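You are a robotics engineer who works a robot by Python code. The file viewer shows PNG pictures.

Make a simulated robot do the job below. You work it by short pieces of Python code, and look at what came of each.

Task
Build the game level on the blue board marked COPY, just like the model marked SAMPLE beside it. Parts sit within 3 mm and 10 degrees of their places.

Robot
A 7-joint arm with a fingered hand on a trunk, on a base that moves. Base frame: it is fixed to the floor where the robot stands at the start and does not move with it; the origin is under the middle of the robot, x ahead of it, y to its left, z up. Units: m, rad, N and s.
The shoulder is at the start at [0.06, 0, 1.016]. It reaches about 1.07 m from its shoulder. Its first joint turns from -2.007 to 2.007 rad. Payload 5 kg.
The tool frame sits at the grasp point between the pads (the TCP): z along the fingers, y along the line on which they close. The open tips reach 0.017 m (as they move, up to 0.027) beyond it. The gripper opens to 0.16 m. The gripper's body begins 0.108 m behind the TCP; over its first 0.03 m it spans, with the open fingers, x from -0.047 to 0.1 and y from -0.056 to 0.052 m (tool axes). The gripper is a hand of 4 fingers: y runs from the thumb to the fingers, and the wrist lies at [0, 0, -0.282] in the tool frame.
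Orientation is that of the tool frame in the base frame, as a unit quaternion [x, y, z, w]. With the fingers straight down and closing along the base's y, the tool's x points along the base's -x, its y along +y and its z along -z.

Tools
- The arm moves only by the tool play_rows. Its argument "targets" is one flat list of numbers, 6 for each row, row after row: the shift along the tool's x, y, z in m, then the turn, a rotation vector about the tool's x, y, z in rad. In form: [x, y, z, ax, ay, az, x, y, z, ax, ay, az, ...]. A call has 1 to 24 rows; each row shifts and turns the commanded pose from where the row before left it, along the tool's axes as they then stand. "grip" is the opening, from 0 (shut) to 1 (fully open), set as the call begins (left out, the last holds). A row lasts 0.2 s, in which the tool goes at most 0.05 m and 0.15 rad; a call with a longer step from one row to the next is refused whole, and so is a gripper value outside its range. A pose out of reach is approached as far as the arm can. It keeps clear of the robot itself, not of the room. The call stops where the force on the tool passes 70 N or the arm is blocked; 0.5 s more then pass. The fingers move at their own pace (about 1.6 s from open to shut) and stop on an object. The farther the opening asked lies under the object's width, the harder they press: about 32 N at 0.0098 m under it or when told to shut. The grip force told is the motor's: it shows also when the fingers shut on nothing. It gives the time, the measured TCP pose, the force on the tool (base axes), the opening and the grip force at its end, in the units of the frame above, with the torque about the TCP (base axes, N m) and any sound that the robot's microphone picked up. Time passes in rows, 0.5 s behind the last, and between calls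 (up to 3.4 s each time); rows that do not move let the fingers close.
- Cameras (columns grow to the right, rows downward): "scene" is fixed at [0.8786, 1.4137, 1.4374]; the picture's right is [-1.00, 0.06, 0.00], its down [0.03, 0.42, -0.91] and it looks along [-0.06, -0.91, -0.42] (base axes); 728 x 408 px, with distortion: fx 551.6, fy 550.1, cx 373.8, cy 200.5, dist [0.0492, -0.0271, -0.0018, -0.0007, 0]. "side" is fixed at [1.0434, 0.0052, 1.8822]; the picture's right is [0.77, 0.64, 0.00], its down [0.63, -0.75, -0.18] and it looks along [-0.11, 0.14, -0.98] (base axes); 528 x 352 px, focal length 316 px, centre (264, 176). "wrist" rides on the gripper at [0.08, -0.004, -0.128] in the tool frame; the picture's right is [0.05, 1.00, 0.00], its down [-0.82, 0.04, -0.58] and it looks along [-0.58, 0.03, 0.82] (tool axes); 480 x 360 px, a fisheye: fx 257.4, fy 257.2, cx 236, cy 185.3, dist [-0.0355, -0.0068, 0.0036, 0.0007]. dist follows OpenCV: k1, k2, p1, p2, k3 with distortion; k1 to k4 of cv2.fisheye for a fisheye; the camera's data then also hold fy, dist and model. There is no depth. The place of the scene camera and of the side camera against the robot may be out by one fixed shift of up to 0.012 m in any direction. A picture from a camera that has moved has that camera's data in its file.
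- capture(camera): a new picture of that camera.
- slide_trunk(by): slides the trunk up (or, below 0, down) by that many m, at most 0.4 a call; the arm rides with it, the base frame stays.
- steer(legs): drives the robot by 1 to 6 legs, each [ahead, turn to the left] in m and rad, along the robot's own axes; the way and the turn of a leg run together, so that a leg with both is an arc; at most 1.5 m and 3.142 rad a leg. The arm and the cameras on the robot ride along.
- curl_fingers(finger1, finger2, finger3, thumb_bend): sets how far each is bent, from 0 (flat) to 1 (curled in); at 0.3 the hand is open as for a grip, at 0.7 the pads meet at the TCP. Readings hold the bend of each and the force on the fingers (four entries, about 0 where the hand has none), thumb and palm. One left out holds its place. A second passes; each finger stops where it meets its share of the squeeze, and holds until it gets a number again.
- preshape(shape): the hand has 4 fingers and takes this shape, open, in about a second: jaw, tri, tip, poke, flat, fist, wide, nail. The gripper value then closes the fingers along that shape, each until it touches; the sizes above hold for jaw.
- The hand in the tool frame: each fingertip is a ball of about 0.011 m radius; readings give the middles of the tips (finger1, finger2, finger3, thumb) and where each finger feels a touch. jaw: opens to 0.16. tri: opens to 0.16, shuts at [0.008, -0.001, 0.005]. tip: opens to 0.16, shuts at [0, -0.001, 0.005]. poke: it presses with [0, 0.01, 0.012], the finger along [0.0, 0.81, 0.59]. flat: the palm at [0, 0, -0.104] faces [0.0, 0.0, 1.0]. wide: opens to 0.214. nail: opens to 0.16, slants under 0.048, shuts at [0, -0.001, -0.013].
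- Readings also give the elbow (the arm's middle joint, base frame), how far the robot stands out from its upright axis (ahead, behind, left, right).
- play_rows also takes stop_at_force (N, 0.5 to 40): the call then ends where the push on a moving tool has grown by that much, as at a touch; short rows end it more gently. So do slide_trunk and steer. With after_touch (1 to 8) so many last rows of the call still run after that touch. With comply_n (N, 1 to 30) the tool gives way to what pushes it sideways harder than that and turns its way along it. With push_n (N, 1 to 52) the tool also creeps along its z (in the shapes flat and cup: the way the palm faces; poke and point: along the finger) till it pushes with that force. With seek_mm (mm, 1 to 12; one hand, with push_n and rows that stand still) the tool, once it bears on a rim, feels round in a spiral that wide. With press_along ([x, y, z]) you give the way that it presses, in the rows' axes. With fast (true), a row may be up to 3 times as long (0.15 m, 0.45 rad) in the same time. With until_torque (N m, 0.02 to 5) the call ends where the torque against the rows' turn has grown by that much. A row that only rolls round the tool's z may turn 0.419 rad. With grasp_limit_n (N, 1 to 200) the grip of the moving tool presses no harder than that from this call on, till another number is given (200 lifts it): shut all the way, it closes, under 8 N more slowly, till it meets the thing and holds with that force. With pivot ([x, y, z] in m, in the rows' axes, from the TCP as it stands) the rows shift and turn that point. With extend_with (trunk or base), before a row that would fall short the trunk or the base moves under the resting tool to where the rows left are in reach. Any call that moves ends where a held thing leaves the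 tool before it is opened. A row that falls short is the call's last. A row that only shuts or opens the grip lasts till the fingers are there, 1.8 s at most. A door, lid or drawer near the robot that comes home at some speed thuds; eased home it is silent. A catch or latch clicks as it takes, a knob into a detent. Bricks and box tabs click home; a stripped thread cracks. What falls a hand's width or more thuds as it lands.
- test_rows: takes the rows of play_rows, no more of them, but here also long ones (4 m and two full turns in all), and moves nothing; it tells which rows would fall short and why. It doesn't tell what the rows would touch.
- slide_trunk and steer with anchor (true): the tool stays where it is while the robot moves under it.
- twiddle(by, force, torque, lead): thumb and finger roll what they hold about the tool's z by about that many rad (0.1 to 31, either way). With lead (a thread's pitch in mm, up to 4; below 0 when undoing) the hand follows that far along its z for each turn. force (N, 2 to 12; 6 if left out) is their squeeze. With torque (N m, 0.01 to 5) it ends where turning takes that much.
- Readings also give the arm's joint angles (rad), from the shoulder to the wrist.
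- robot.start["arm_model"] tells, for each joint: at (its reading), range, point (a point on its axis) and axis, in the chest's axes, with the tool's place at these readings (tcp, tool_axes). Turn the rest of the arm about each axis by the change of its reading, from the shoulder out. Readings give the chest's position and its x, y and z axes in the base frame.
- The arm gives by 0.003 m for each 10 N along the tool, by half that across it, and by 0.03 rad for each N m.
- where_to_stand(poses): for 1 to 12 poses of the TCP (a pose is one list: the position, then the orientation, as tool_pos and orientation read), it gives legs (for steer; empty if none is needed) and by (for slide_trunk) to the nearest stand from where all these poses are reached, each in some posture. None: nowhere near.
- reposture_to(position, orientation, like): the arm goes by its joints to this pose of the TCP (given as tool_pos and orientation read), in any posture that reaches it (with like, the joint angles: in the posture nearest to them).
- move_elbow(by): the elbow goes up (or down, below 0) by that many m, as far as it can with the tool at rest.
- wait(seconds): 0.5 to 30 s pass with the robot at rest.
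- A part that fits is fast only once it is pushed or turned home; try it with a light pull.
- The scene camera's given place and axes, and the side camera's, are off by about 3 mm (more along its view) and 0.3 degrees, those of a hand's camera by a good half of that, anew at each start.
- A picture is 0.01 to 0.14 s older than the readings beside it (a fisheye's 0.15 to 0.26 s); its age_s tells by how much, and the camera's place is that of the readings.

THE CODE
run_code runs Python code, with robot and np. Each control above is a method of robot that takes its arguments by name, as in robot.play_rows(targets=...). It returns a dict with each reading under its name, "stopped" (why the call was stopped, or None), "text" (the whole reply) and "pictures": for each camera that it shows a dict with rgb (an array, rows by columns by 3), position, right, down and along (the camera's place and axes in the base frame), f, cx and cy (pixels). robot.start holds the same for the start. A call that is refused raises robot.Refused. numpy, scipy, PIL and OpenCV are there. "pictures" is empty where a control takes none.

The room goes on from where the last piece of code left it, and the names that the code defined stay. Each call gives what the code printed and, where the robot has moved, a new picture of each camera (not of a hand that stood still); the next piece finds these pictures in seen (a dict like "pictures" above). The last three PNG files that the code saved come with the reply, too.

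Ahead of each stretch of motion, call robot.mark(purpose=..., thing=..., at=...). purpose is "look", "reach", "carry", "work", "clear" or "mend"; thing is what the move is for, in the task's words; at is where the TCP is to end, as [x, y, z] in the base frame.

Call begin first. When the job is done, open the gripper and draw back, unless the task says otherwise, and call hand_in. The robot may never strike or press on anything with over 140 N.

Request:
begin()

```text
The code runs in /workdir/runs/start0.
t: 0.0
tool_pos: [0.5575, 0.0686, 0.9604]
orientation: [0.0, 1.0, 0.0, 0.0]
contact_force: [-0.1, -1.1, 0.0]
wrist_torque: [0.02, -0.01, 0.02]
grip_width: 0.1601
gripper_force: 0.1
shape: jaw
bend: [0.3, 0.3, 0.3, 0.3]
finger forces: [0.0, 0.0, 0.0, 0.1, 0.1, 0.0]
fingertips: [[0.0296, 0.0898, 0.0071], [0.0008, 0.0903, 0.0067], [-0.0299, 0.0902, 0.0072], [0.0009, -0.0923, 0.0045]]
joint angles: [0.026, 0.248, 0.192, 1.785, -0.419, 1.311, -1.756]
elbow: [0.1922, 0.0048, 1.3831]
trunk travel left (down, up): [-0.625, 0.365]
robot x, y, heading: [-0.0015, -0.0019, -0.007]
stands out: [0.61, 0.302, 0.345, 0.345]
chest position: [0.0015, 0.0002, 1.0162]
chest axes: [[1.0, 0.0, -0.0001], [0.0, 1.0, -0.0001], [0.0001, 0.0001, 1.0]]
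at 0 s; pictures: scene, wrist, side
```

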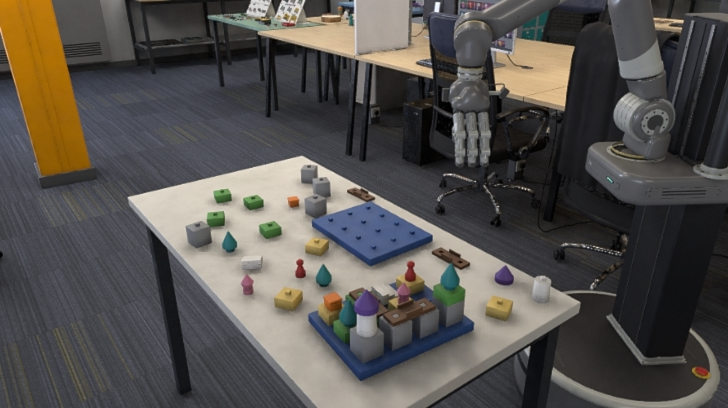

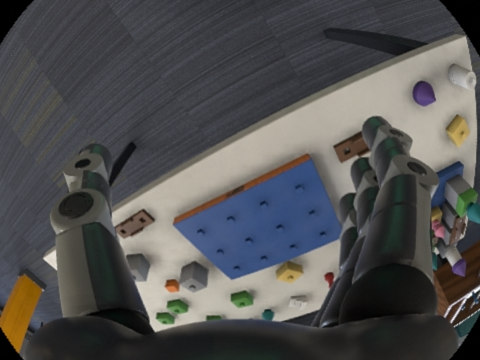

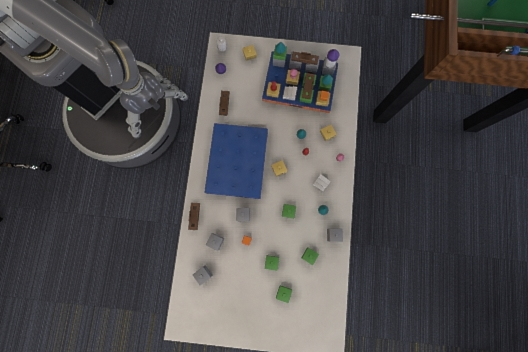

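```python
from PIL import Image
import cv2, os
print(os.getcwd())
print(robot.start.keys())
for k,p in robot.start['pictures'].items():
    print(k, {a:(b if a!='rgb' else b.shape) for a,b in p.items()})
print(robot.start['arm_model'])
P0=robot.start['pictures']
def crop(img,x0,y0,x1,y1,s,name):
    im=Image.fromarray(img[y0:y1,x0:x1]).resize(((x1-x0)*s,(y1-y0)*s),Image.LANCZOS)
    im.save(name)
crop(P0['scene']['rgb'],295,245,485,390,6,'a.png')
crop(P0['side']['rgb'],250,30,355,120,10,'b.png')
crop(P0['side']['rgb'],160,20,370,320,4,'c.png')
```

```text
/workdir/runs/start0
dict_keys(['stopped', 'text', 't', 'tool_pos', 'orientation', 'contact_force', 'wrist_torque', 'grip_width', 'gripper_force', 'shape', 'bend', 'finger forces', 'fingertips', 'joint angles', 'elbow', 'trunk travel left (down, up)', 'robot x, y, heading', 'stands out', 'chest position', 'chest axes', 'pictures', 'arm_model'])
scene {'position': array([0.8786, 1.4137, 1.4374]), 'right': array([-0.9981,  0.0619,  0.    ]), 'down': array([ 0.0259,  0.4177, -0.9082]), 'along': array([-0.0563, -0.9065, -0.4185]), 'f': 551.6, 'cx': 373.8, 'cy': 200.5, 'fy': 550.1, 'dist': array([ 0.0492, -0.0271, -0.0018, -0.0007,  0.    ]), 'model': 'radial', 'age_s': 0.118, 'rgb': (408, 728, 3)}
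wrist {'position': array([0.4762, 0.0635, 1.0901]), 'right': array([-0.0508,  0.9987, -0.0016]), 'down': array([0.8155, 0.0424, 0.5771]), 'along': array([ 0.5765,  0.028 , -0.8166]), 'f': 257.4, 'cx': 236.0, 'cy': 185.3, 'fy': 257.2, 'dist': array([-0.0355, -0.0068,  0.0036,  0.0007]), 'model': 'fisheye', 'age_s': 0.241, 'rgb': (360, 480, 3)}
side {'position': array([1.0434, 0.0052, 1.8822]), 'right': array([0.7659, 0.643 , 0.    ]), 'down': array([ 0.6328, -0.7537, -0.1776]), 'along': array([-0.1142,  0.1361, -0.9841]), 'f': 315.9, 'cx': 264.0, 'cy': 176.0, 'age_s': 0.105, 'rgb': (352, 528, 3)}
{'at': [0.02705, 0.24801, 0.19129, 1.786, -0.4194, 1.31144, -1.7565], 'range': [[-1.95477, 1.95477], [-0.31416, 2.70526], [-2.56563, 2.56563], [0.03491, 2.56563], [-2.86234, 2.86234], [-2.86234, 2.86234], [-3.00197, 3.00197]], 'point': [[0.06, -0.0001, -0.0999], [0.0599, -0.0001, 0.0001], [0.0884, -0.0008, 0.1126], [0.1927, 0.0038, 0.3656], [0.3212, 0.0253, 0.3453], [0.557, 0.0687, 0.2271], [0.557, 0.0687, 0.1571]], 'axis': [[0.0001, 0.0001, -1.0], [0.027, 0.9996, 0.0001], [0.2454, -0.0067, 0.9694], [-0.1577, 0.9864, 0.0467], [0.8821, 0.162, -0.4424], [0.1599, 0.8511, -0.5001], [0.0001, 0.0001, -1.0]], 'slides': [False, False, False, False, False, False, False], 'tcp': [0.557, 0.0687, -0.0546], 'tool_axes': [[-1.0, 0.0001, -0.0001], [0.0001, 1.0, 0.0001], [0.0001, 0.0001, -1.0]]}
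at 0 s; pictures: a.png, b.png, c.png
```

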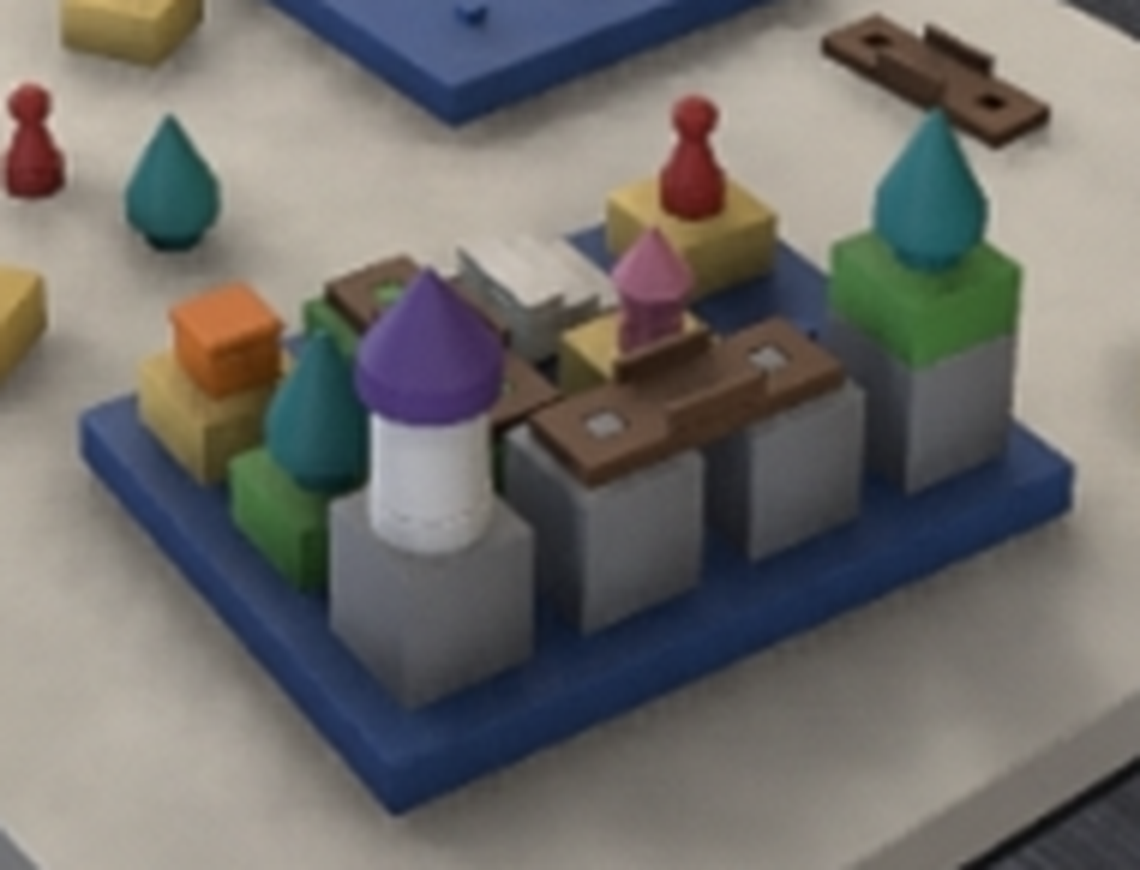

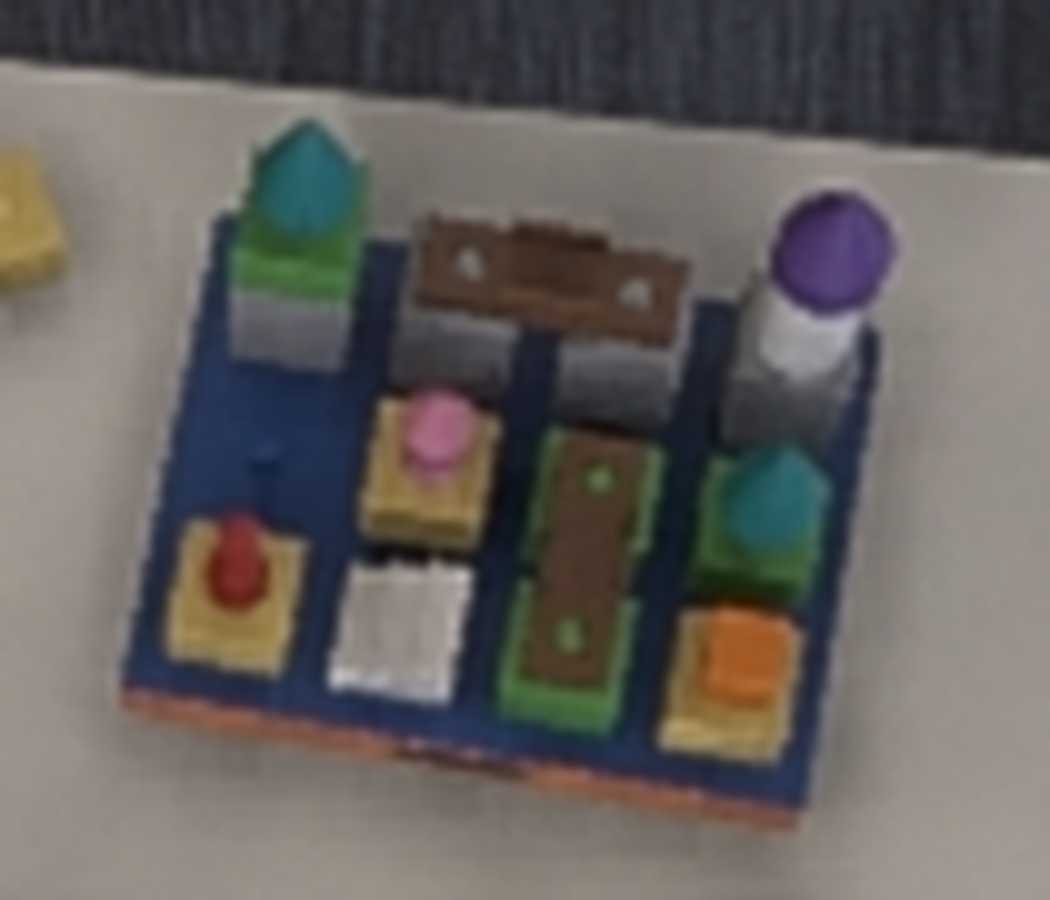

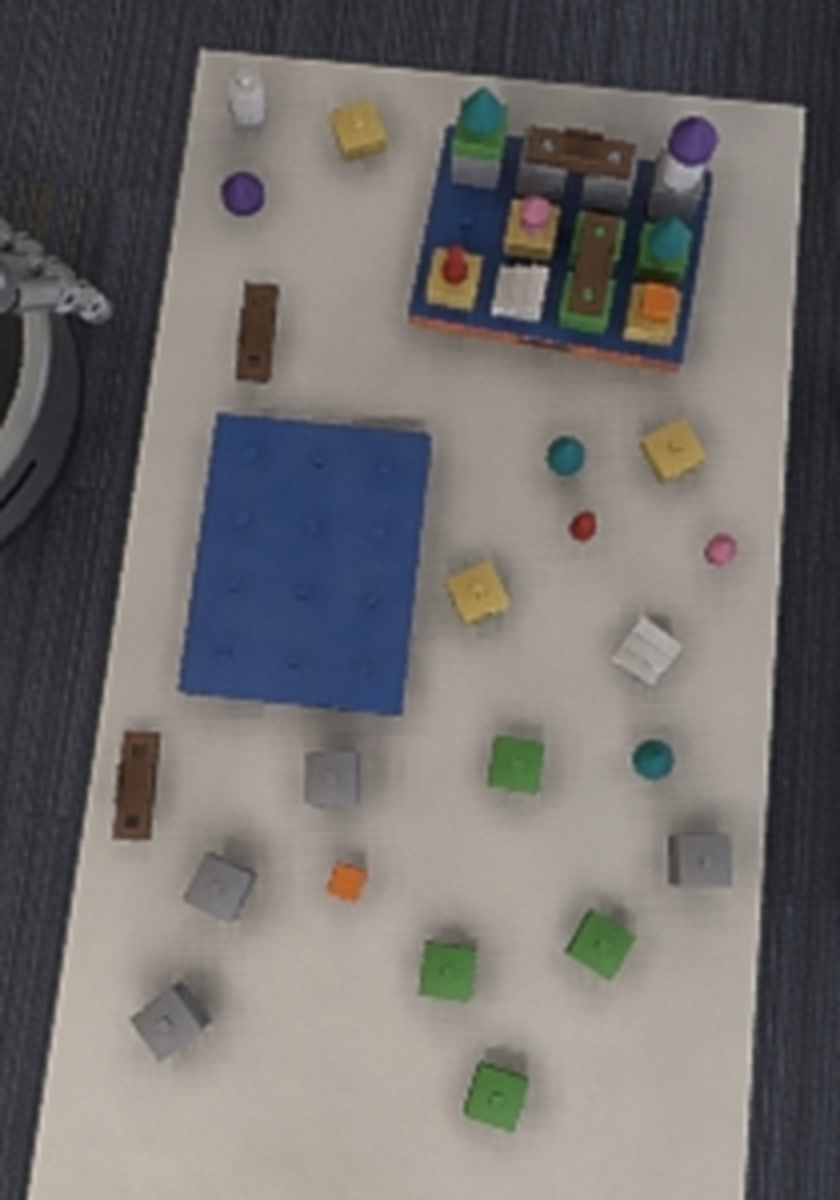

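```python
import time
def cap(cam,n=1):
    ims=[]
    for i in range(n):
        r=robot.capture(camera=cam)
        p=r['pictures'][cam]
        ims.append(p['rgb'].astype(np.float32))
    p=dict(p); p['f32']=np.mean(ims,0); p['rgb']=np.clip(p['f32']+0.5,0,255).astype(np.uint8); p['std']=np.std(ims,0).mean()
    return p
t0=time.time()
S0=cap('scene',8); D0=cap('side',8); W0=cap('wrist',8)
print(time.time()-t0, S0['std'],D0['std'],W0['std'])
crop(S0['rgb'],170,150,400,320,6,'a.png')
crop(S0['rgb'],330,170,580,330,6,'b.png')
crop(W0['rgb'],100,50,480,340,4,'c.png')
```

```text
11.1371169090271 0.7204358 0.7103806 2.8965278
at 0 s; pictures: a.png, b.png, c.png
```

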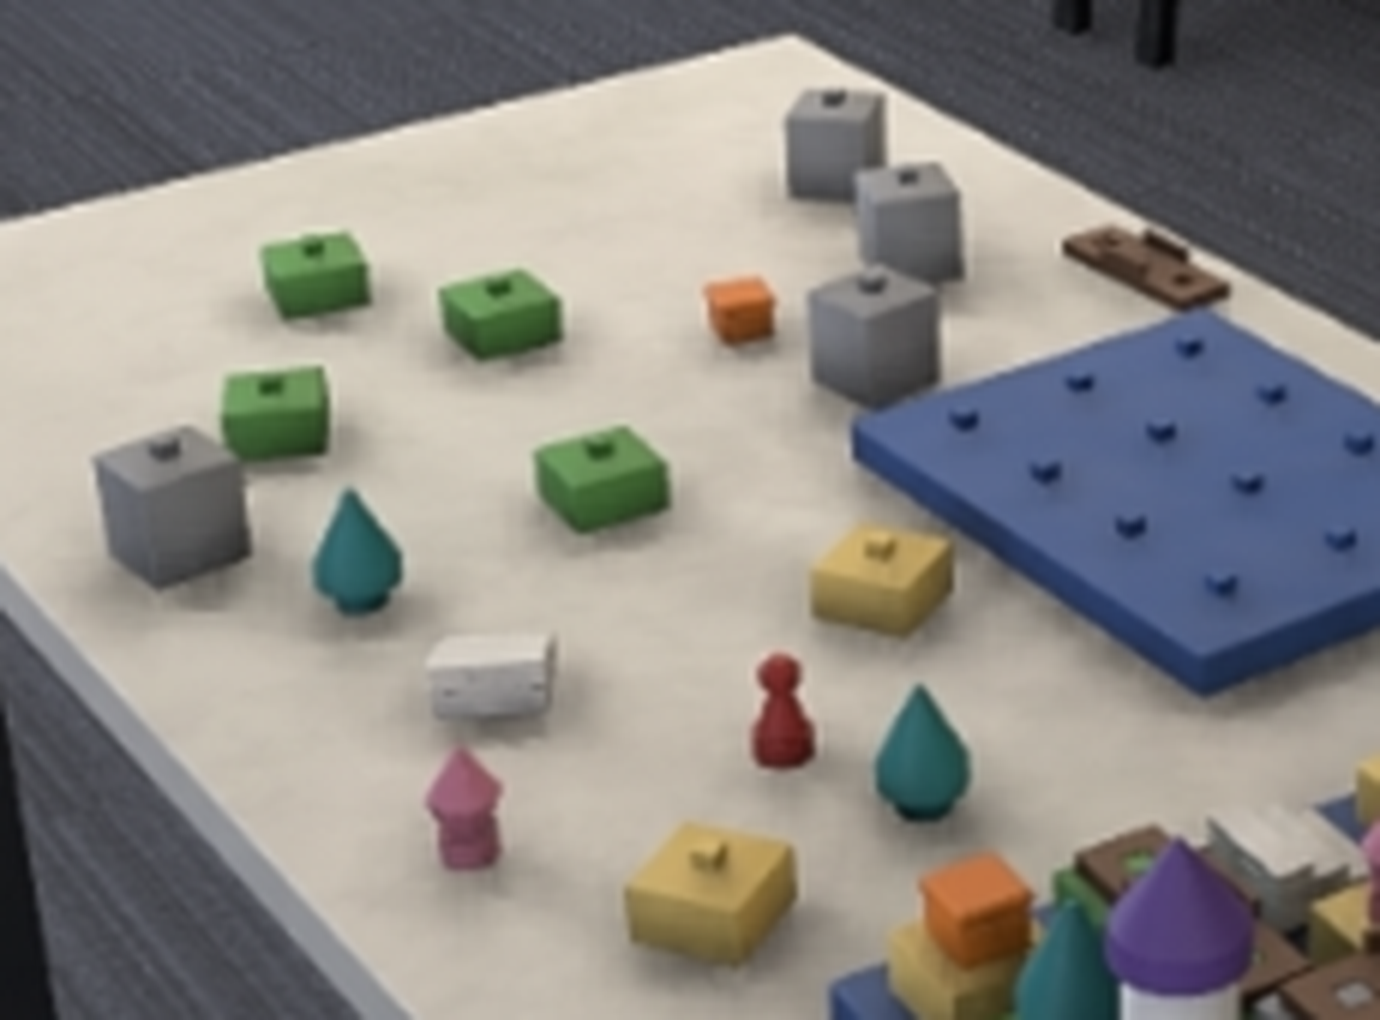

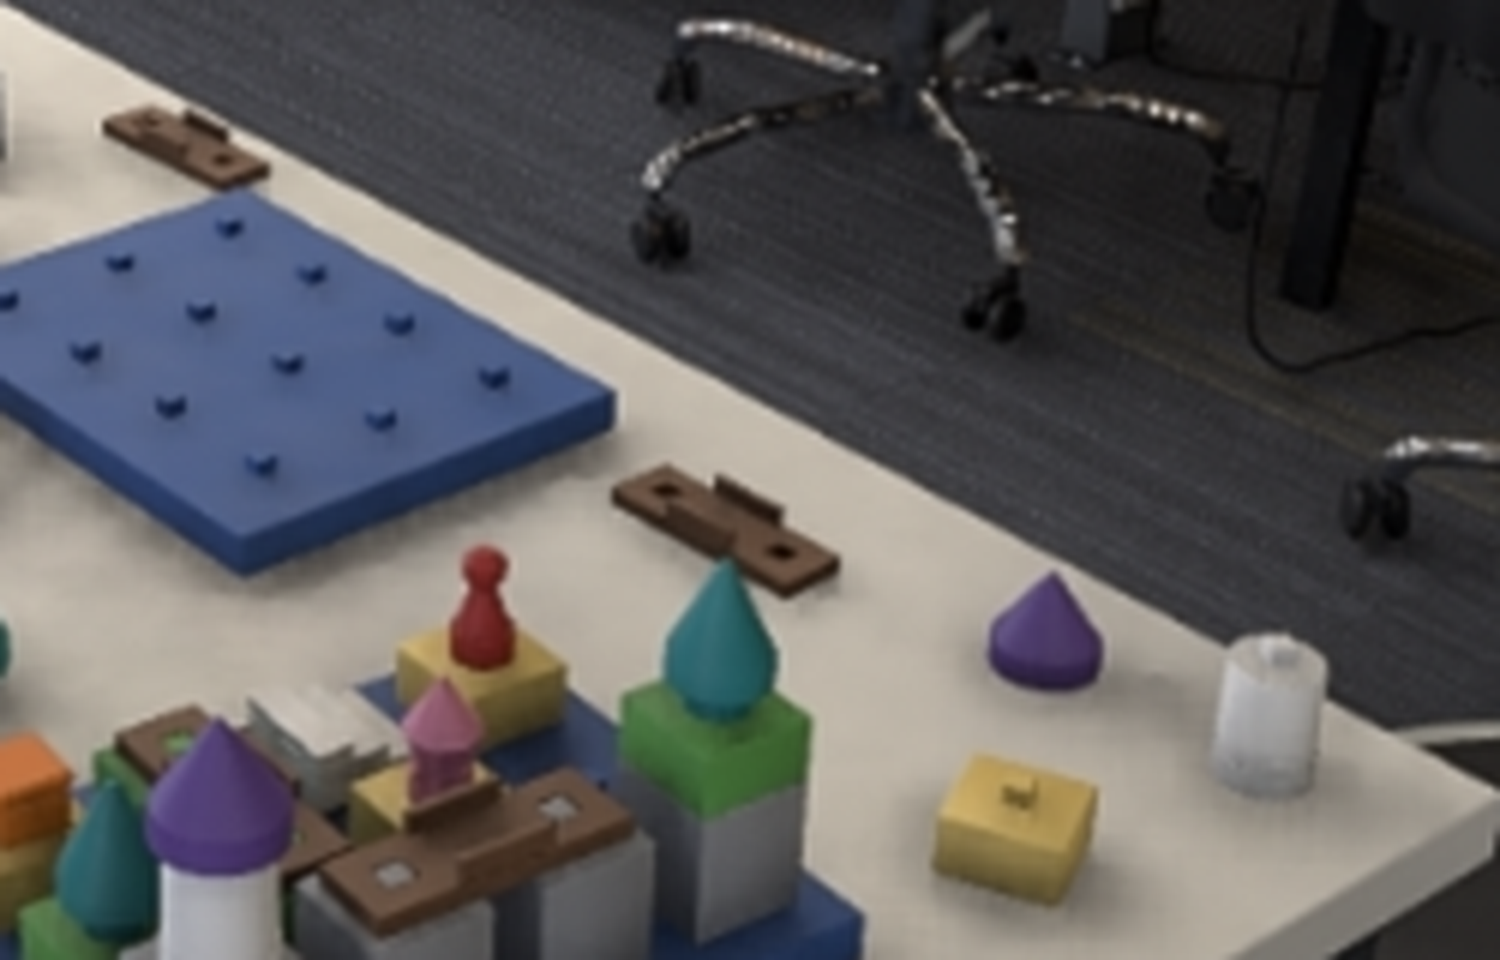

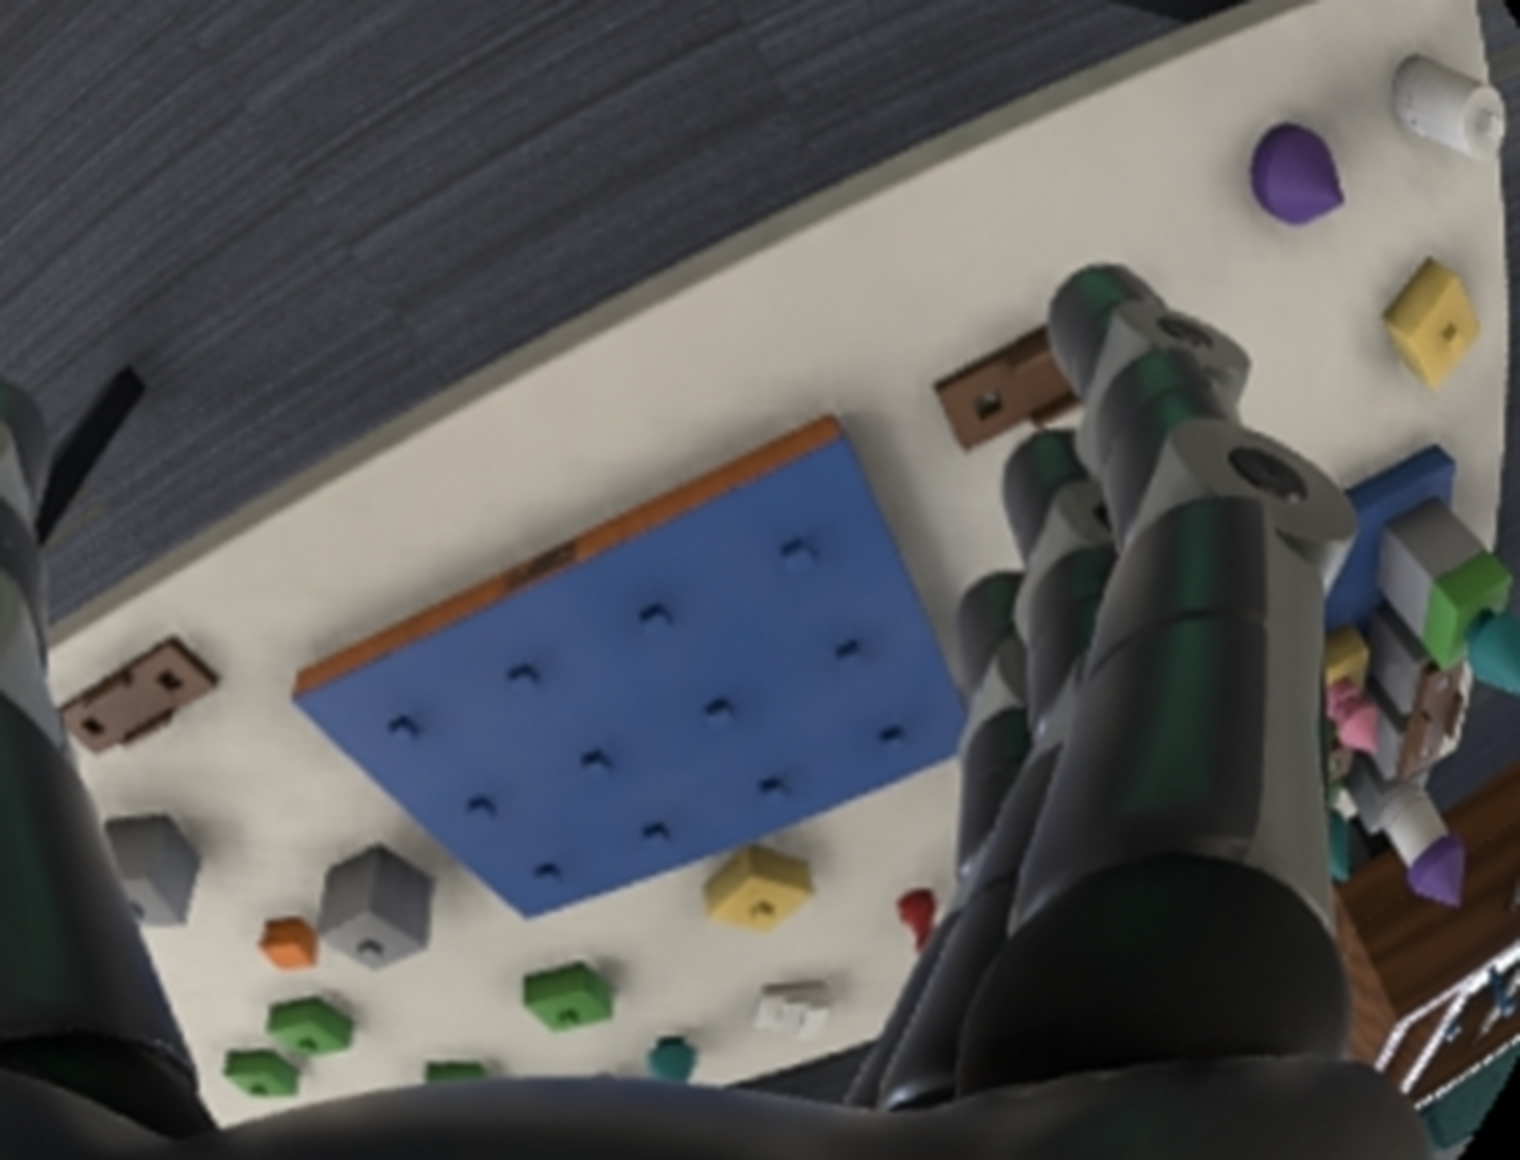

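```python
from scipy.spatial.transform import Rotation as Rot
from scipy.optimize import least_squares
np.set_printoptions(precision=4,suppress=True,linewidth=150)
class Cam:
    def __init__(s,p,pos=None,R=None):
        s.p=p; s.pos=np.array(p['position'] if pos is None else pos,float)
        if R is None:
            R=np.array([p['right'],p['down'],p['along']],float).T
            U,_,Vt=np.linalg.svd(R); R=U@Vt
        s.R=R; s.fx=p['f']; s.fy=p.get('fy',p['f']); s.cx=p['cx']; s.cy=p['cy']; s.model=p.get('model','pin'); s.d=p.get('dist',None)
    def moved(s,dp,dr):
        return Cam(s.p,s.pos+dp,Rot.from_rotvec(dr).as_matrix()@s.R)
    def proj(s,X):
        X=np.asarray(X,float); q=(X-s.pos)@s.R
        if s.model=='fisheye':
            r=np.hypot(q[...,0],q[...,1])+1e-12; th=np.arctan2(r,q[...,2]); k=s.d
            td=th*(1+k[0]*th**2+k[1]*th**4+k[2]*th**6+k[3]*th**8)
            x=q[...,0]/r*td; y=q[...,1]/r*td
        else:
            x=q[...,0]/q[...,2]; y=q[...,1]/q[...,2]
            if s.model=='radial':
                k1,k2,p1,p2,k3=s.d; r2=x*x+y*y; g=1+k1*r2+k2*r2**2+k3*r2**3
                x,y=x*g+2*p1*x*y+p2*(r2+2*x*x), y*g+p1*(r2+2*y*y)+2*p2*x*y
        return np.stack([s.fx*x+s.cx,s.fy*y+s.cy],-1)
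    def ray(s,uv):
        uv=np.asarray(uv,float); x=(uv[...,0]-s.cx)/s.fx; y=(uv[...,1]-s.cy)/s.fy
        if s.model=='fisheye':
            td=np.hypot(x,y)+1e-12; th=td.copy(); k=s.d
            for i in range(12): th=td/(1+k[0]*th**2+k[1]*th**4+k[2]*th**6+k[3]*th**8)
            q=np.stack([x/td*np.sin(th),y/td*np.sin(th),np.cos(th)],-1)
        else:
            if s.model=='radial':
                k1,k2,p1,p2,k3=s.d; x0,y0=x.copy(),y.copy()
                for i in range(12):
                    r2=x*x+y*y; g=1+k1*r2+k2*r2**2+k3*r2**3
                    x,y=(x0-2*p1*x*y-p2*(r2+2*x*x))/g,(y0-p1*(r2+2*y*y)-2*p2*x*y)/g
            q=np.stack([x,y,np.ones_like(x)],-1); q/=np.linalg.norm(q,axis=-1,keepdims=True)
        return q@s.R.T
    def onz(s,uv,z):
        d=s.ray(uv); t=(z-s.pos[2])/d[...,2]; return s.pos+d*t[...,None]
def tri(obs):
    A=np.zeros((3,3)); b=np.zeros(3)
    for c,uv in obs:
        d=c.ray(uv); M=np.eye(3)-np.outer(d,d); A+=M; b+=M@c.pos
    X=np.linalg.solve(A,b)
    return X,[c.proj(X)-uv for c,uv in obs]
cS,cD,cW=Cam(S0),Cam(D0),Cam(W0)
def px(x,y,x0,y0,s): return np.array([(x+.5)/s-.5+x0,(y+.5)/s-.5+y0])
sa=lambda x,y:px(x,y,170,150,6); sb=lambda x,y:px(x,y,330,170,6); wc=lambda x,y:px(x,y,100,50,4); dc=lambda x,y:px(x,y,160,20,4)
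# copy board top corners
for nm,o in dict(FR=[(cS,sb(243,189)),(cD,dc(180,690)),(cW,wc(296,698))],FL=[(cS,sb(615,393)),(cD,dc(217,414)),(cW,wc(843,436))],
   BL=[(cS,sb(243,538)),(cD,dc(431,434))],BR=[(cS,sa(853,423)),(cD,dc(402,714)),(cW,wc(527,918))],
   T1=[(cS,sb(1500,797)),(cD,dc(200,48))]).items():
    print(nm,tri(o))
```

```text
FR (array([ 0.7942, -0.0262,  0.7707]), [array([1.9951, 0.0557]), array([-0.2729,  1.8012]), array([2.806 , 1.4385])])
FL (array([0.6498, 0.1864, 0.7696]), [array([ 1.548 , -0.1429]), array([-0.046 ,  1.8716]), array([3.2474, 0.7949])])
BL (array([0.8141, 0.3029, 0.7743]), [array([ 1.8073, -0.4201]), array([0.9323, 0.734 ])])
BR (array([0.9585, 0.0833, 0.7695]), [array([1.5922, 0.0993]), array([-0.317 ,  1.9772]), array([2.7203, 0.6726])])
T1 (array([0.3792, 0.4668, 0.7519]), [array([ 2.243 , -1.0229]), array([0.8665, 1.0987])])
at 0 s; pictures: none, as the robot has not moved
```

```python
def zoom(p,x0,y0,x1,y1,s,name,lines=None,pts=None,gamma=1.0,grid=False):
    img=p['f32'] if 'f32' in p else p['rgb'].astype(np.float32)
    M=np.array([[1/s,0,x0+0.5/s-0.5],[0,1/s,y0+0.5/s-0.5]])
    im=cv2.warpAffine(img,M,(int((x1-x0)*s),int((y1-y0)*s)),flags=cv2.INTER_CUBIC|cv2.WARP_INVERSE_MAP)
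    im=(255*np.clip(im/255,0,1)**gamma).astype(np.uint8).copy()
    f=lambda uv:((np.asarray(uv)-[x0,y0]+.5)*s-.5)
    if lines is not None:
        for L in lines:
            col=(255,255,0)
            if isinstance(L,tuple): L,col=L
            cv2.polylines(im,[np.round(f(L)*16).astype(np.int32)],False,col,1,cv2.LINE_AA,4)
    if pts is not None:
        for q in pts:
            q=f(q); cv2.circle(im,tuple(np.round(q*16).astype(int)),40,(255,0,0),1,cv2.LINE_AA,4)
    if name: Image.fromarray(im).save(name)
    return im
zoom(S0,305,195,440,275,11,'a.png',gamma=0.7)
zoom(D0,195,115,280,205,12,'b.png',gamma=0.7)
zoom(W0,165,145,350,290,8,'c.png',gamma=0.7)
```

```text
at 0 s; pictures: a.png, b.png, c.png
```

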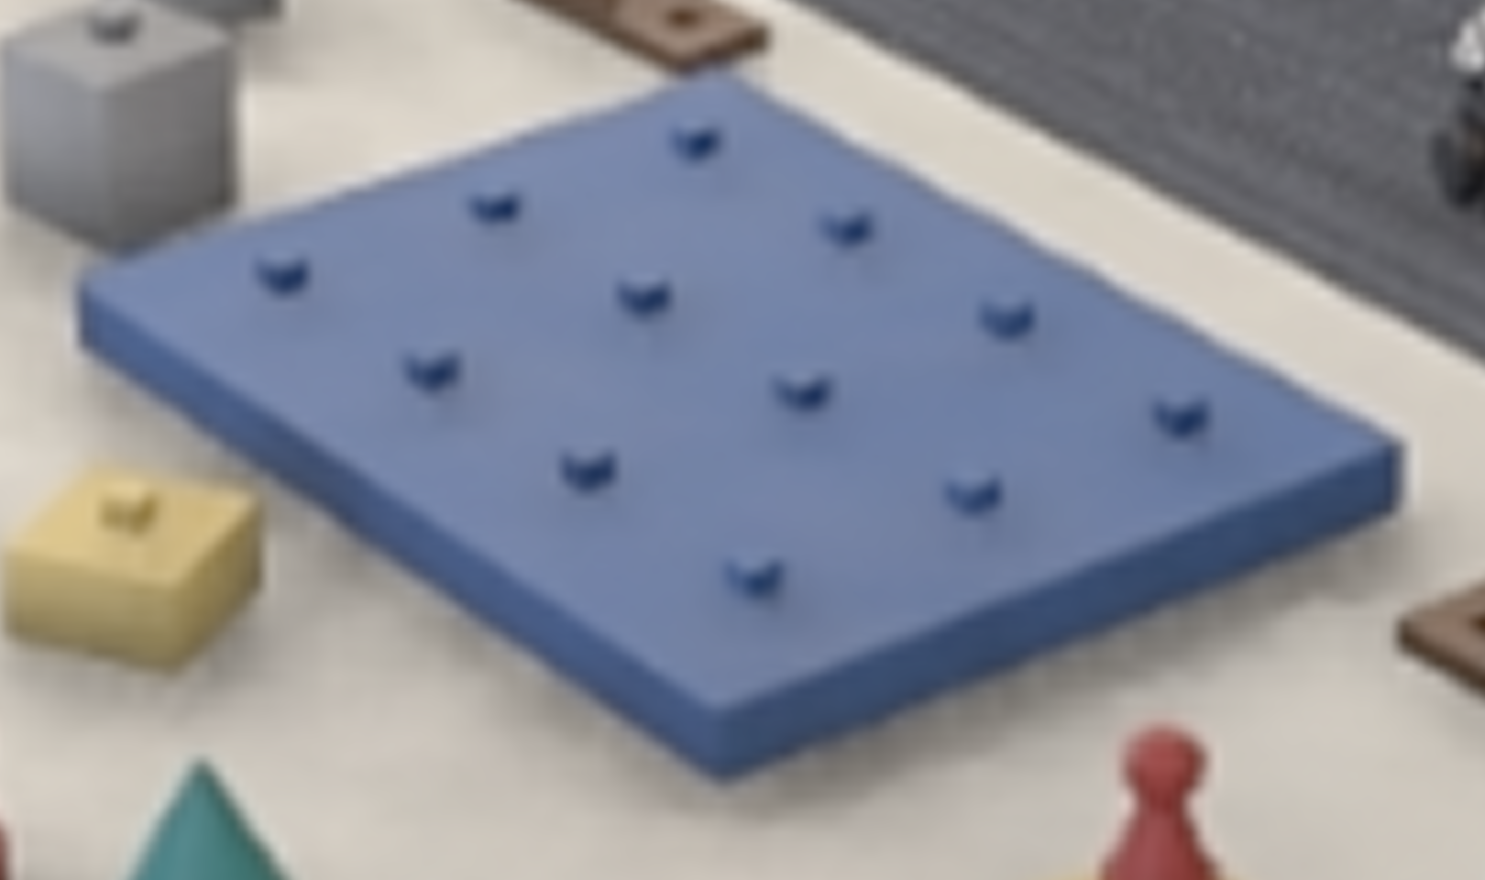

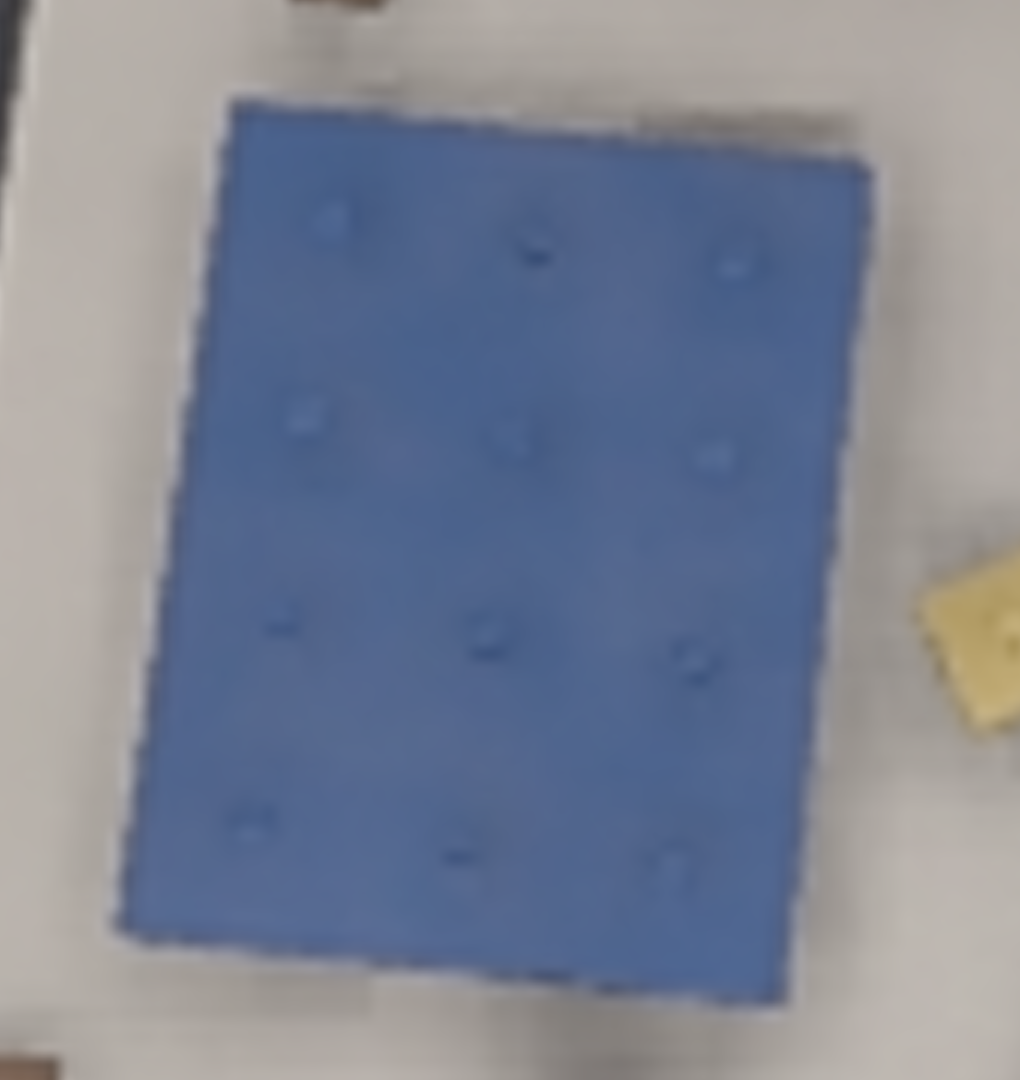

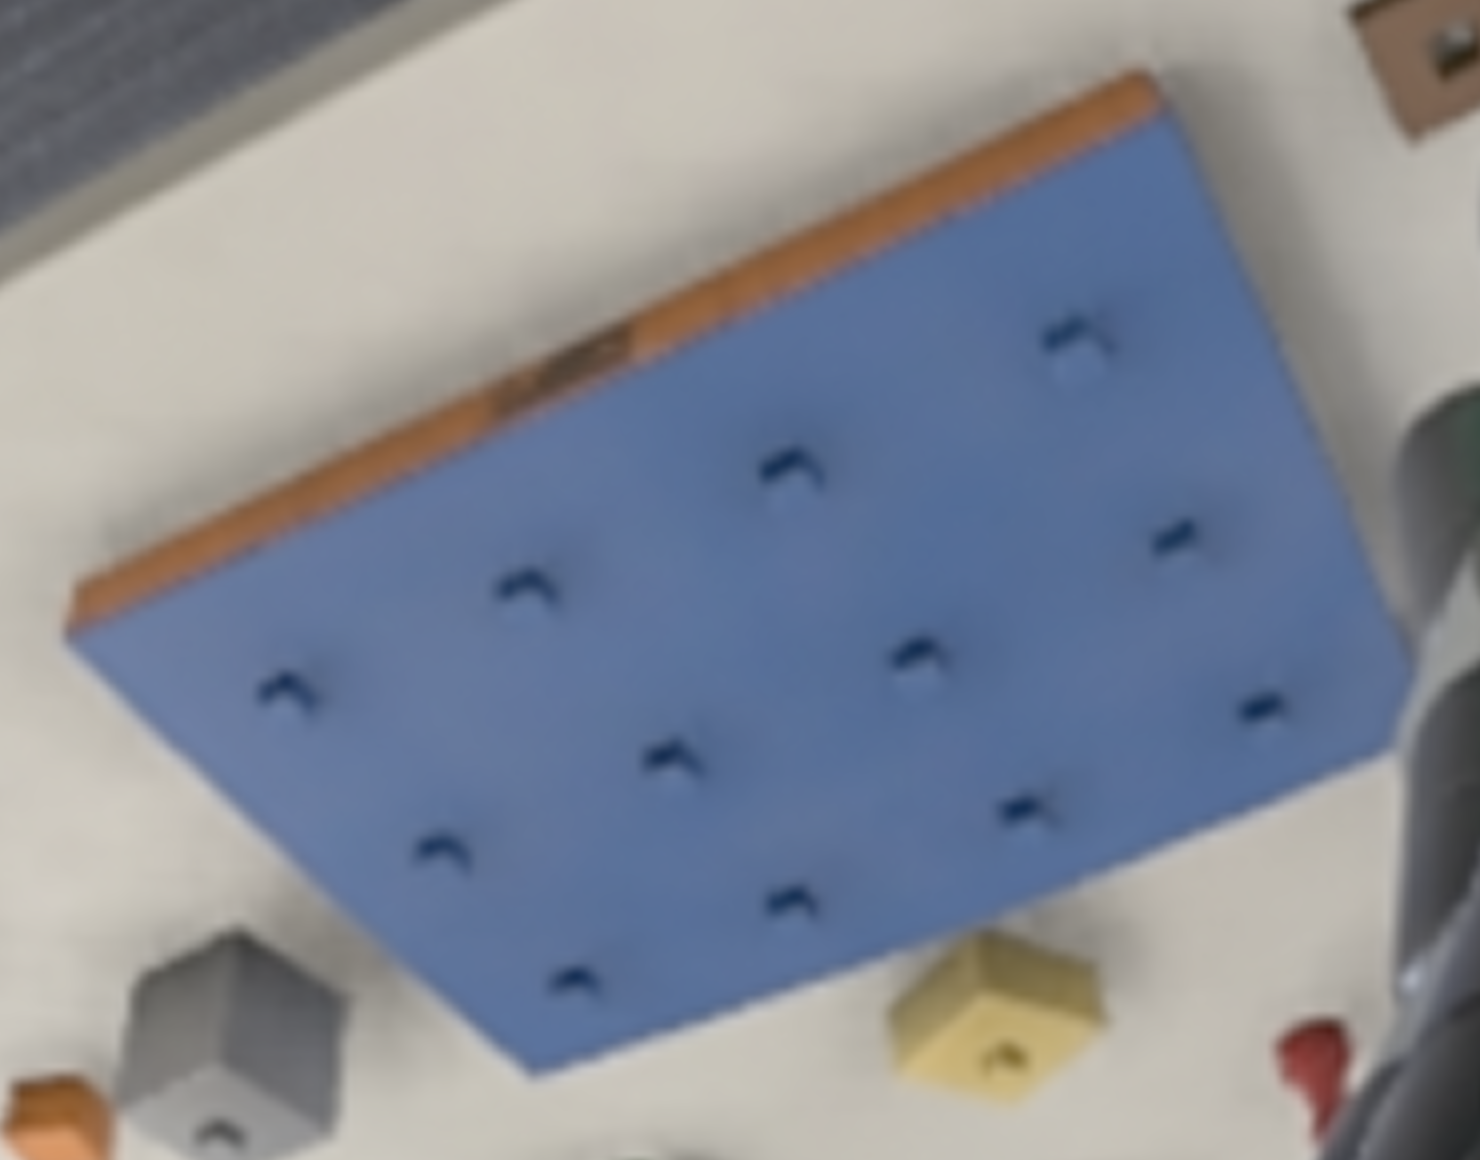

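```python
za=lambda x,y:px(x,y,305,195,11); zb=lambda x,y:px(x,y,195,115,12); zc=lambda x,y:px(x,y,165,145,8)
# board frame: u to the right (seen from front), v to the back
obs=[]
for (su,sv,top),o in {(1,-1,1):[('S',za(725,66)),('D',zb(113,936)),('W',zc(64,634))],(-1,-1,1):[('S',za(1404,442)),('D',zb(231,98)),('W',zc(1173,108))],
  (-1,1,1):[('S',za(722,708)),('D',zb(876,163))],(1,1,1):[('S',za(78,281)),('D',zb(788,1008)),('W',zc(533,1080))],
  (-1,1,0):[('S',za(722,786))],(-1,-1,0):[('S',za(1402,512)),('W',zc(1143,64))],(1,1,0):[('S',za(80,347))],(1,-1,0):[('W',zc(78,584))]}.items():
    for c,uv in o: obs.append((c,('c',su,sv,top),uv))
SS={(3,0):(696,143),(2,0):(848,229),(1,0):(1007,321),(0,0):(1181,418),(3,1):(496,208),(2,1):(644,297),(1,1):(803,393),(0,1):(973,494),(3,2):(283,276),(2,2):(432,371),(1,2):(588,470),(0,2):(755,578)}
for k,v in SS.items(): obs.append(('S',('s',)+k,za(v[0],v[1]-6)))
WW={(3,0):(288,692),(2,0):(528,586),(1,0):(792,468),(0,0):(1077,337),(3,1):(443,849),(2,1):(673,757),(1,1):(920,655),(0,1):(1181,539),(3,2):(575,979),(2,2):(793,900),(1,2):(1027,809),(0,2):(1265,708)}
for k,v in WW.items(): obs.append(('W',('s',)+k,zc(v[0],v[1]+10)))
DD={(0,0):(333,220),(0,1):(535,240),(0,2):(735,262),(1,0):(305,416),(1,1):(510,436),(1,2):(714,457),(2,1):(488,637),(2,2):(694,660)}
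for k,v in DD.items(): obs.append(('D',('s',)+k,zb(*v)))
def cams(x):
    sh=x[0:3]
    return dict(S=cS.moved(sh+x[3:6],x[6:9]),D=cD.moved(sh+x[9:12],x[12:15]),W=cW.moved(x[15:18],x[18:21]))
def bp(b,k):
    bx,by,yaw,zt,th,W,D,pitch,off=b
    v=np.array([np.cos(yaw),np.sin(yaw),0]); u=np.array([v[1],-v[0],0])
    if k[0]=='c': return np.array([bx,by,zt+th*k[3]])+u*k[1]*W/2+v*k[2]*D/2
    return np.array([bx,by,zt+th+0.003])+u*(k[1]-1.5)*pitch+v*((k[2]-1)*pitch+off)
sig=np.array([.006]*3+[.003]*3+[.005]*3+[.003]*3+[.005]*3+[.0017]*3+[.003]*3)
def res(x):
    C=cams(x); r=[(C[c].proj(bp(x[21:],k))-uv)/0.3 for c,k,uv in obs]
    return np.concatenate(r+[x[:21]/sig])
x0=np.r_[np.zeros(21),.8,.137,.6,.752,.018,.257,.2,.06,0]
s=least_squares(res,x0,x_scale=0.01); print(s.x[:21].reshape(-1,3),s.x[21:],np.sqrt(np.mean(s.fun**2)))
print(np.sqrt(np.diag(np.linalg.inv(s.jac.T@s.jac)))[21:])
C=cams(s.x); B=s.x[21:]
vv=np.array([np.cos(B[2]),np.sin(B[2]),0]); uu=np.array([vv[1],-vv[0],0]); O=np.array([B[0],B[1],0])
def T2B(u,v,z): return O+np.multiply.outer(u,uu)+np.multiply.outer(v,vv)+np.multiply.outer(z+0*np.asarray(u),[0,0,1.])
def B2T(X): X=np.asarray(X)-O; return np.stack([X@uu,X@vv,X[...,2]],-1)
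def topview(cam,z,u0,u1,v0,v1,res=0.001,name=None):
    U,V=np.meshgrid(np.arange(u0,u1,res),np.arange(v1,v0,-res))
    uv=cam.proj(T2B(U,V,z)).astype(np.float32)
    img=cam.p['f32'] if 'f32' in cam.p else cam.p['rgb'].astype(np.float32)
    im=np.clip(cv2.remap(img,uv[...,0],uv[...,1],cv2.INTER_CUBIC),0,255).astype(np.uint8)
    if name: Image.fromarray(im).save(name)
    return im
im=topview(C['D'],B[3]+0.02,-0.6,0.7,-0.3,0.55,name='a.png')
print(B2T([0,0,0]))
```

```text
[[ 0.0001 -0.0048 -0.0015]
 [-0.0007 -0.0001  0.0003]
 [ 0.0005  0.0007 -0.0035]
 [ 0.0007 -0.0011 -0.0007]
 [-0.0038 -0.002  -0.0024]
 [-0.      0.0004  0.0001]
 [ 0.0008  0.001   0.0018]] [ 0.8029  0.1305  0.5919  0.7505  0.0198  0.2592  0.1991  0.0622 -0.    ] 0.717799351785858
[0.0021 0.002  0.0024 0.0024 0.0004 0.001  0.0008 0.0002 0.0003]
[-0.3397 -0.7391  0.    ]
at 0 s; pictures: a.png
```

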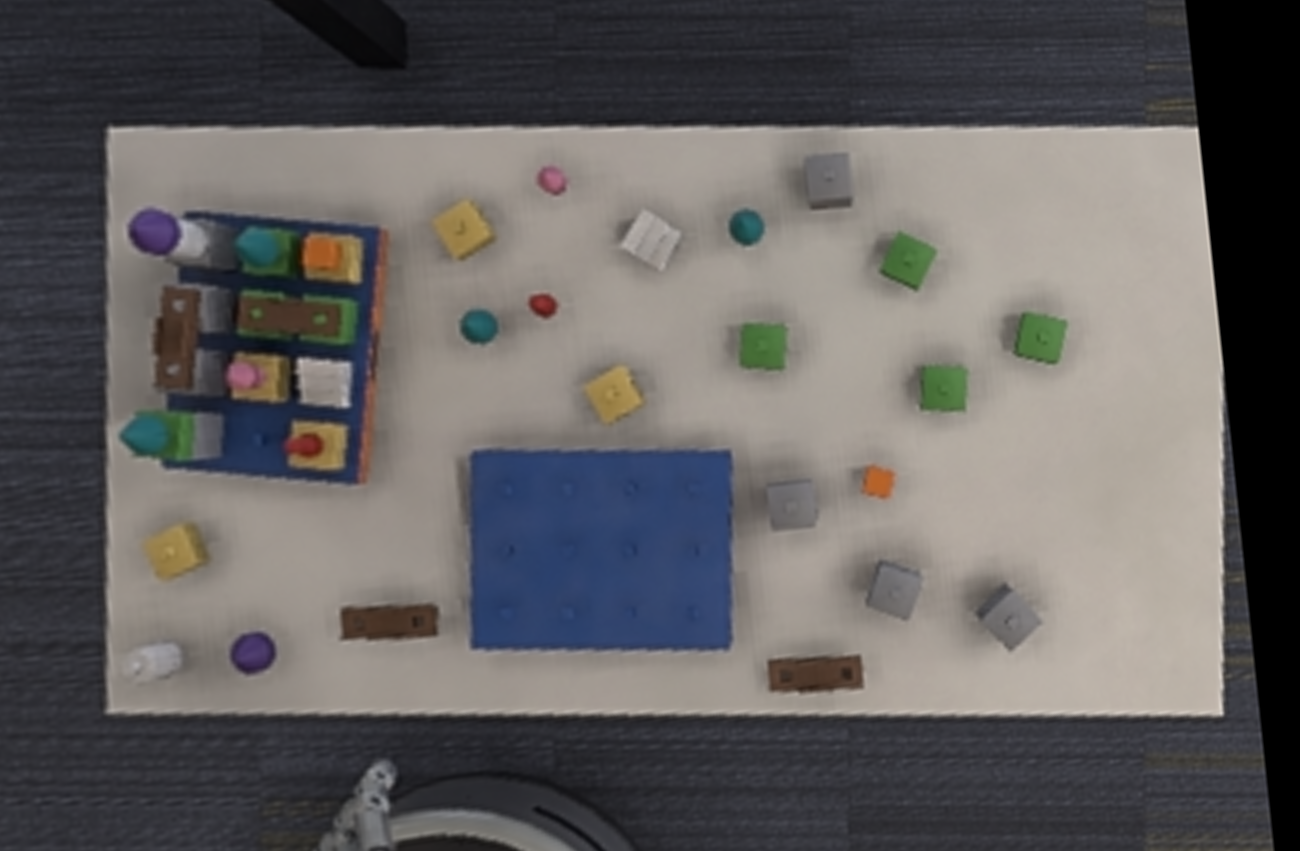

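```python
ZT=0.7505; ZB=ZT+0.0198
def tv(x,y,z): # from topview pixel to table coords at height z
    X=T2B(-0.6+x*0.001,0.55-y*0.001,B[3]+0.02); return B2T(C['D'].onz(C['D'].proj(X),z))
for nm,(d,sx) in dict(tree1=((479,326),sa(920,682)),tree2=((747,227),sa(350,485)),pink=((552,180),sa(463,745)),red=((541,304),sa(780,672)),roof=((253,652),sb(1053,570)),
    tower=((140,664),sb(1278,648)),Y1=((461,229),sa(709,850)),Y2=((612,394),sa(880,542)),Y3=((169,551),sb(1020,786)),G1=((763,346),sa(600,443)),G2=((908,260),sa(272,382)),G3=((943,389),sa(499,283)),G4=((1042,338),sa(313,243)),
    S1=((792,505),sa(873,277)),S2=((895,592),sa(908,172)),S3=((1012,621),sa(834,94)),S4=((829,175),sa(165,444)),chest=((878,482),sa(738,290))).items():
    uvD=C['D'].proj(T2B(-0.6+d[0]*0.001,0.55-d[1]*0.001,B[3]+0.02))
    X,r=tri([(C['D'],uvD),(C['S'],sx)]); print(nm,B2T(X)-[0,0,ZT],r)
zoom(S0,300,250,480,385,8,'a.png',gamma=0.6)
zoom(D0,255,35,350,118,14,'b.png',gamma=0.8)
zoom(S0,205,225,345,320,10,'c.png',gamma=1)
```

```text
tree1 [-0.1137  0.2207  0.0444] [array([-0.3074, -0.2134]), array([-0.5987,  0.0904])]
tree2 [0.1507 0.3207 0.0488] [array([0.7906, 0.4426]), array([1.2797, 0.0063])]
pink [-0.0426  0.3672  0.0385] [array([0.3528, 0.1933]), array([ 0.6678, -0.0276])]
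red [-0.056   0.2452  0.0305] [array([0.0807, 0.0525]), array([ 0.1517, -0.0177])]
roof [-0.3484 -0.1068  0.0292] [array([-1.5444, -1.7141]), array([-3.4418,  1.3842])]
tower [-0.4477 -0.112   0.045 ] [array([-0.7686, -0.9431]), array([-1.8883,  0.8251])]
Y1 [-0.1369  0.3212  0.0246] [array([0.2731, 0.1672]), array([ 0.5582, -0.0588])]
Y2 [0.0137 0.1564 0.0267] [array([0.1454, 0.1004]), array([ 0.2543, -0.0365])]
Y3 [-0.43   -0.0022  0.0245] [array([-0.4   , -0.4476]), array([-1.0113,  0.3809])]
G1 [0.1639 0.2044 0.0265] [array([0.2323, 0.1466]), array([ 0.3703, -0.022 ])]
G2 [0.3085 0.2909 0.0257] [array([0.5003, 0.2941]), array([0.7399, 0.0282])]
G3 [0.3431 0.1623 0.0271] [array([0.4264, 0.2752]), array([ 0.6037, -0.0129])]
G4 [0.4415 0.2131 0.0273] [array([0.4659, 0.2977]), array([0.6304, 0.0252])]
S1 [0.1932 0.0469 0.0521] [array([-0.1217, -0.0858]), array([-0.1803,  0.0255])]
S2 [ 0.2936 -0.0373  0.0511] [array([-0.0024, -0.0017]), array([-0.0032,  0.0005])]
S3 [ 0.4075 -0.0648  0.0517] [array([0.1506, 0.1064]), array([ 0.1899, -0.0252])]
S4 [0.2298 0.369  0.0506] [array([0.2486, 0.1337]), array([0.3838, 0.0238])]
chest [0.2786 0.0693 0.021 ] [array([0.3343, 0.2274]), array([ 0.482 , -0.0479])]
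at 0 s; pictures: a.png, b.png, c.png
```

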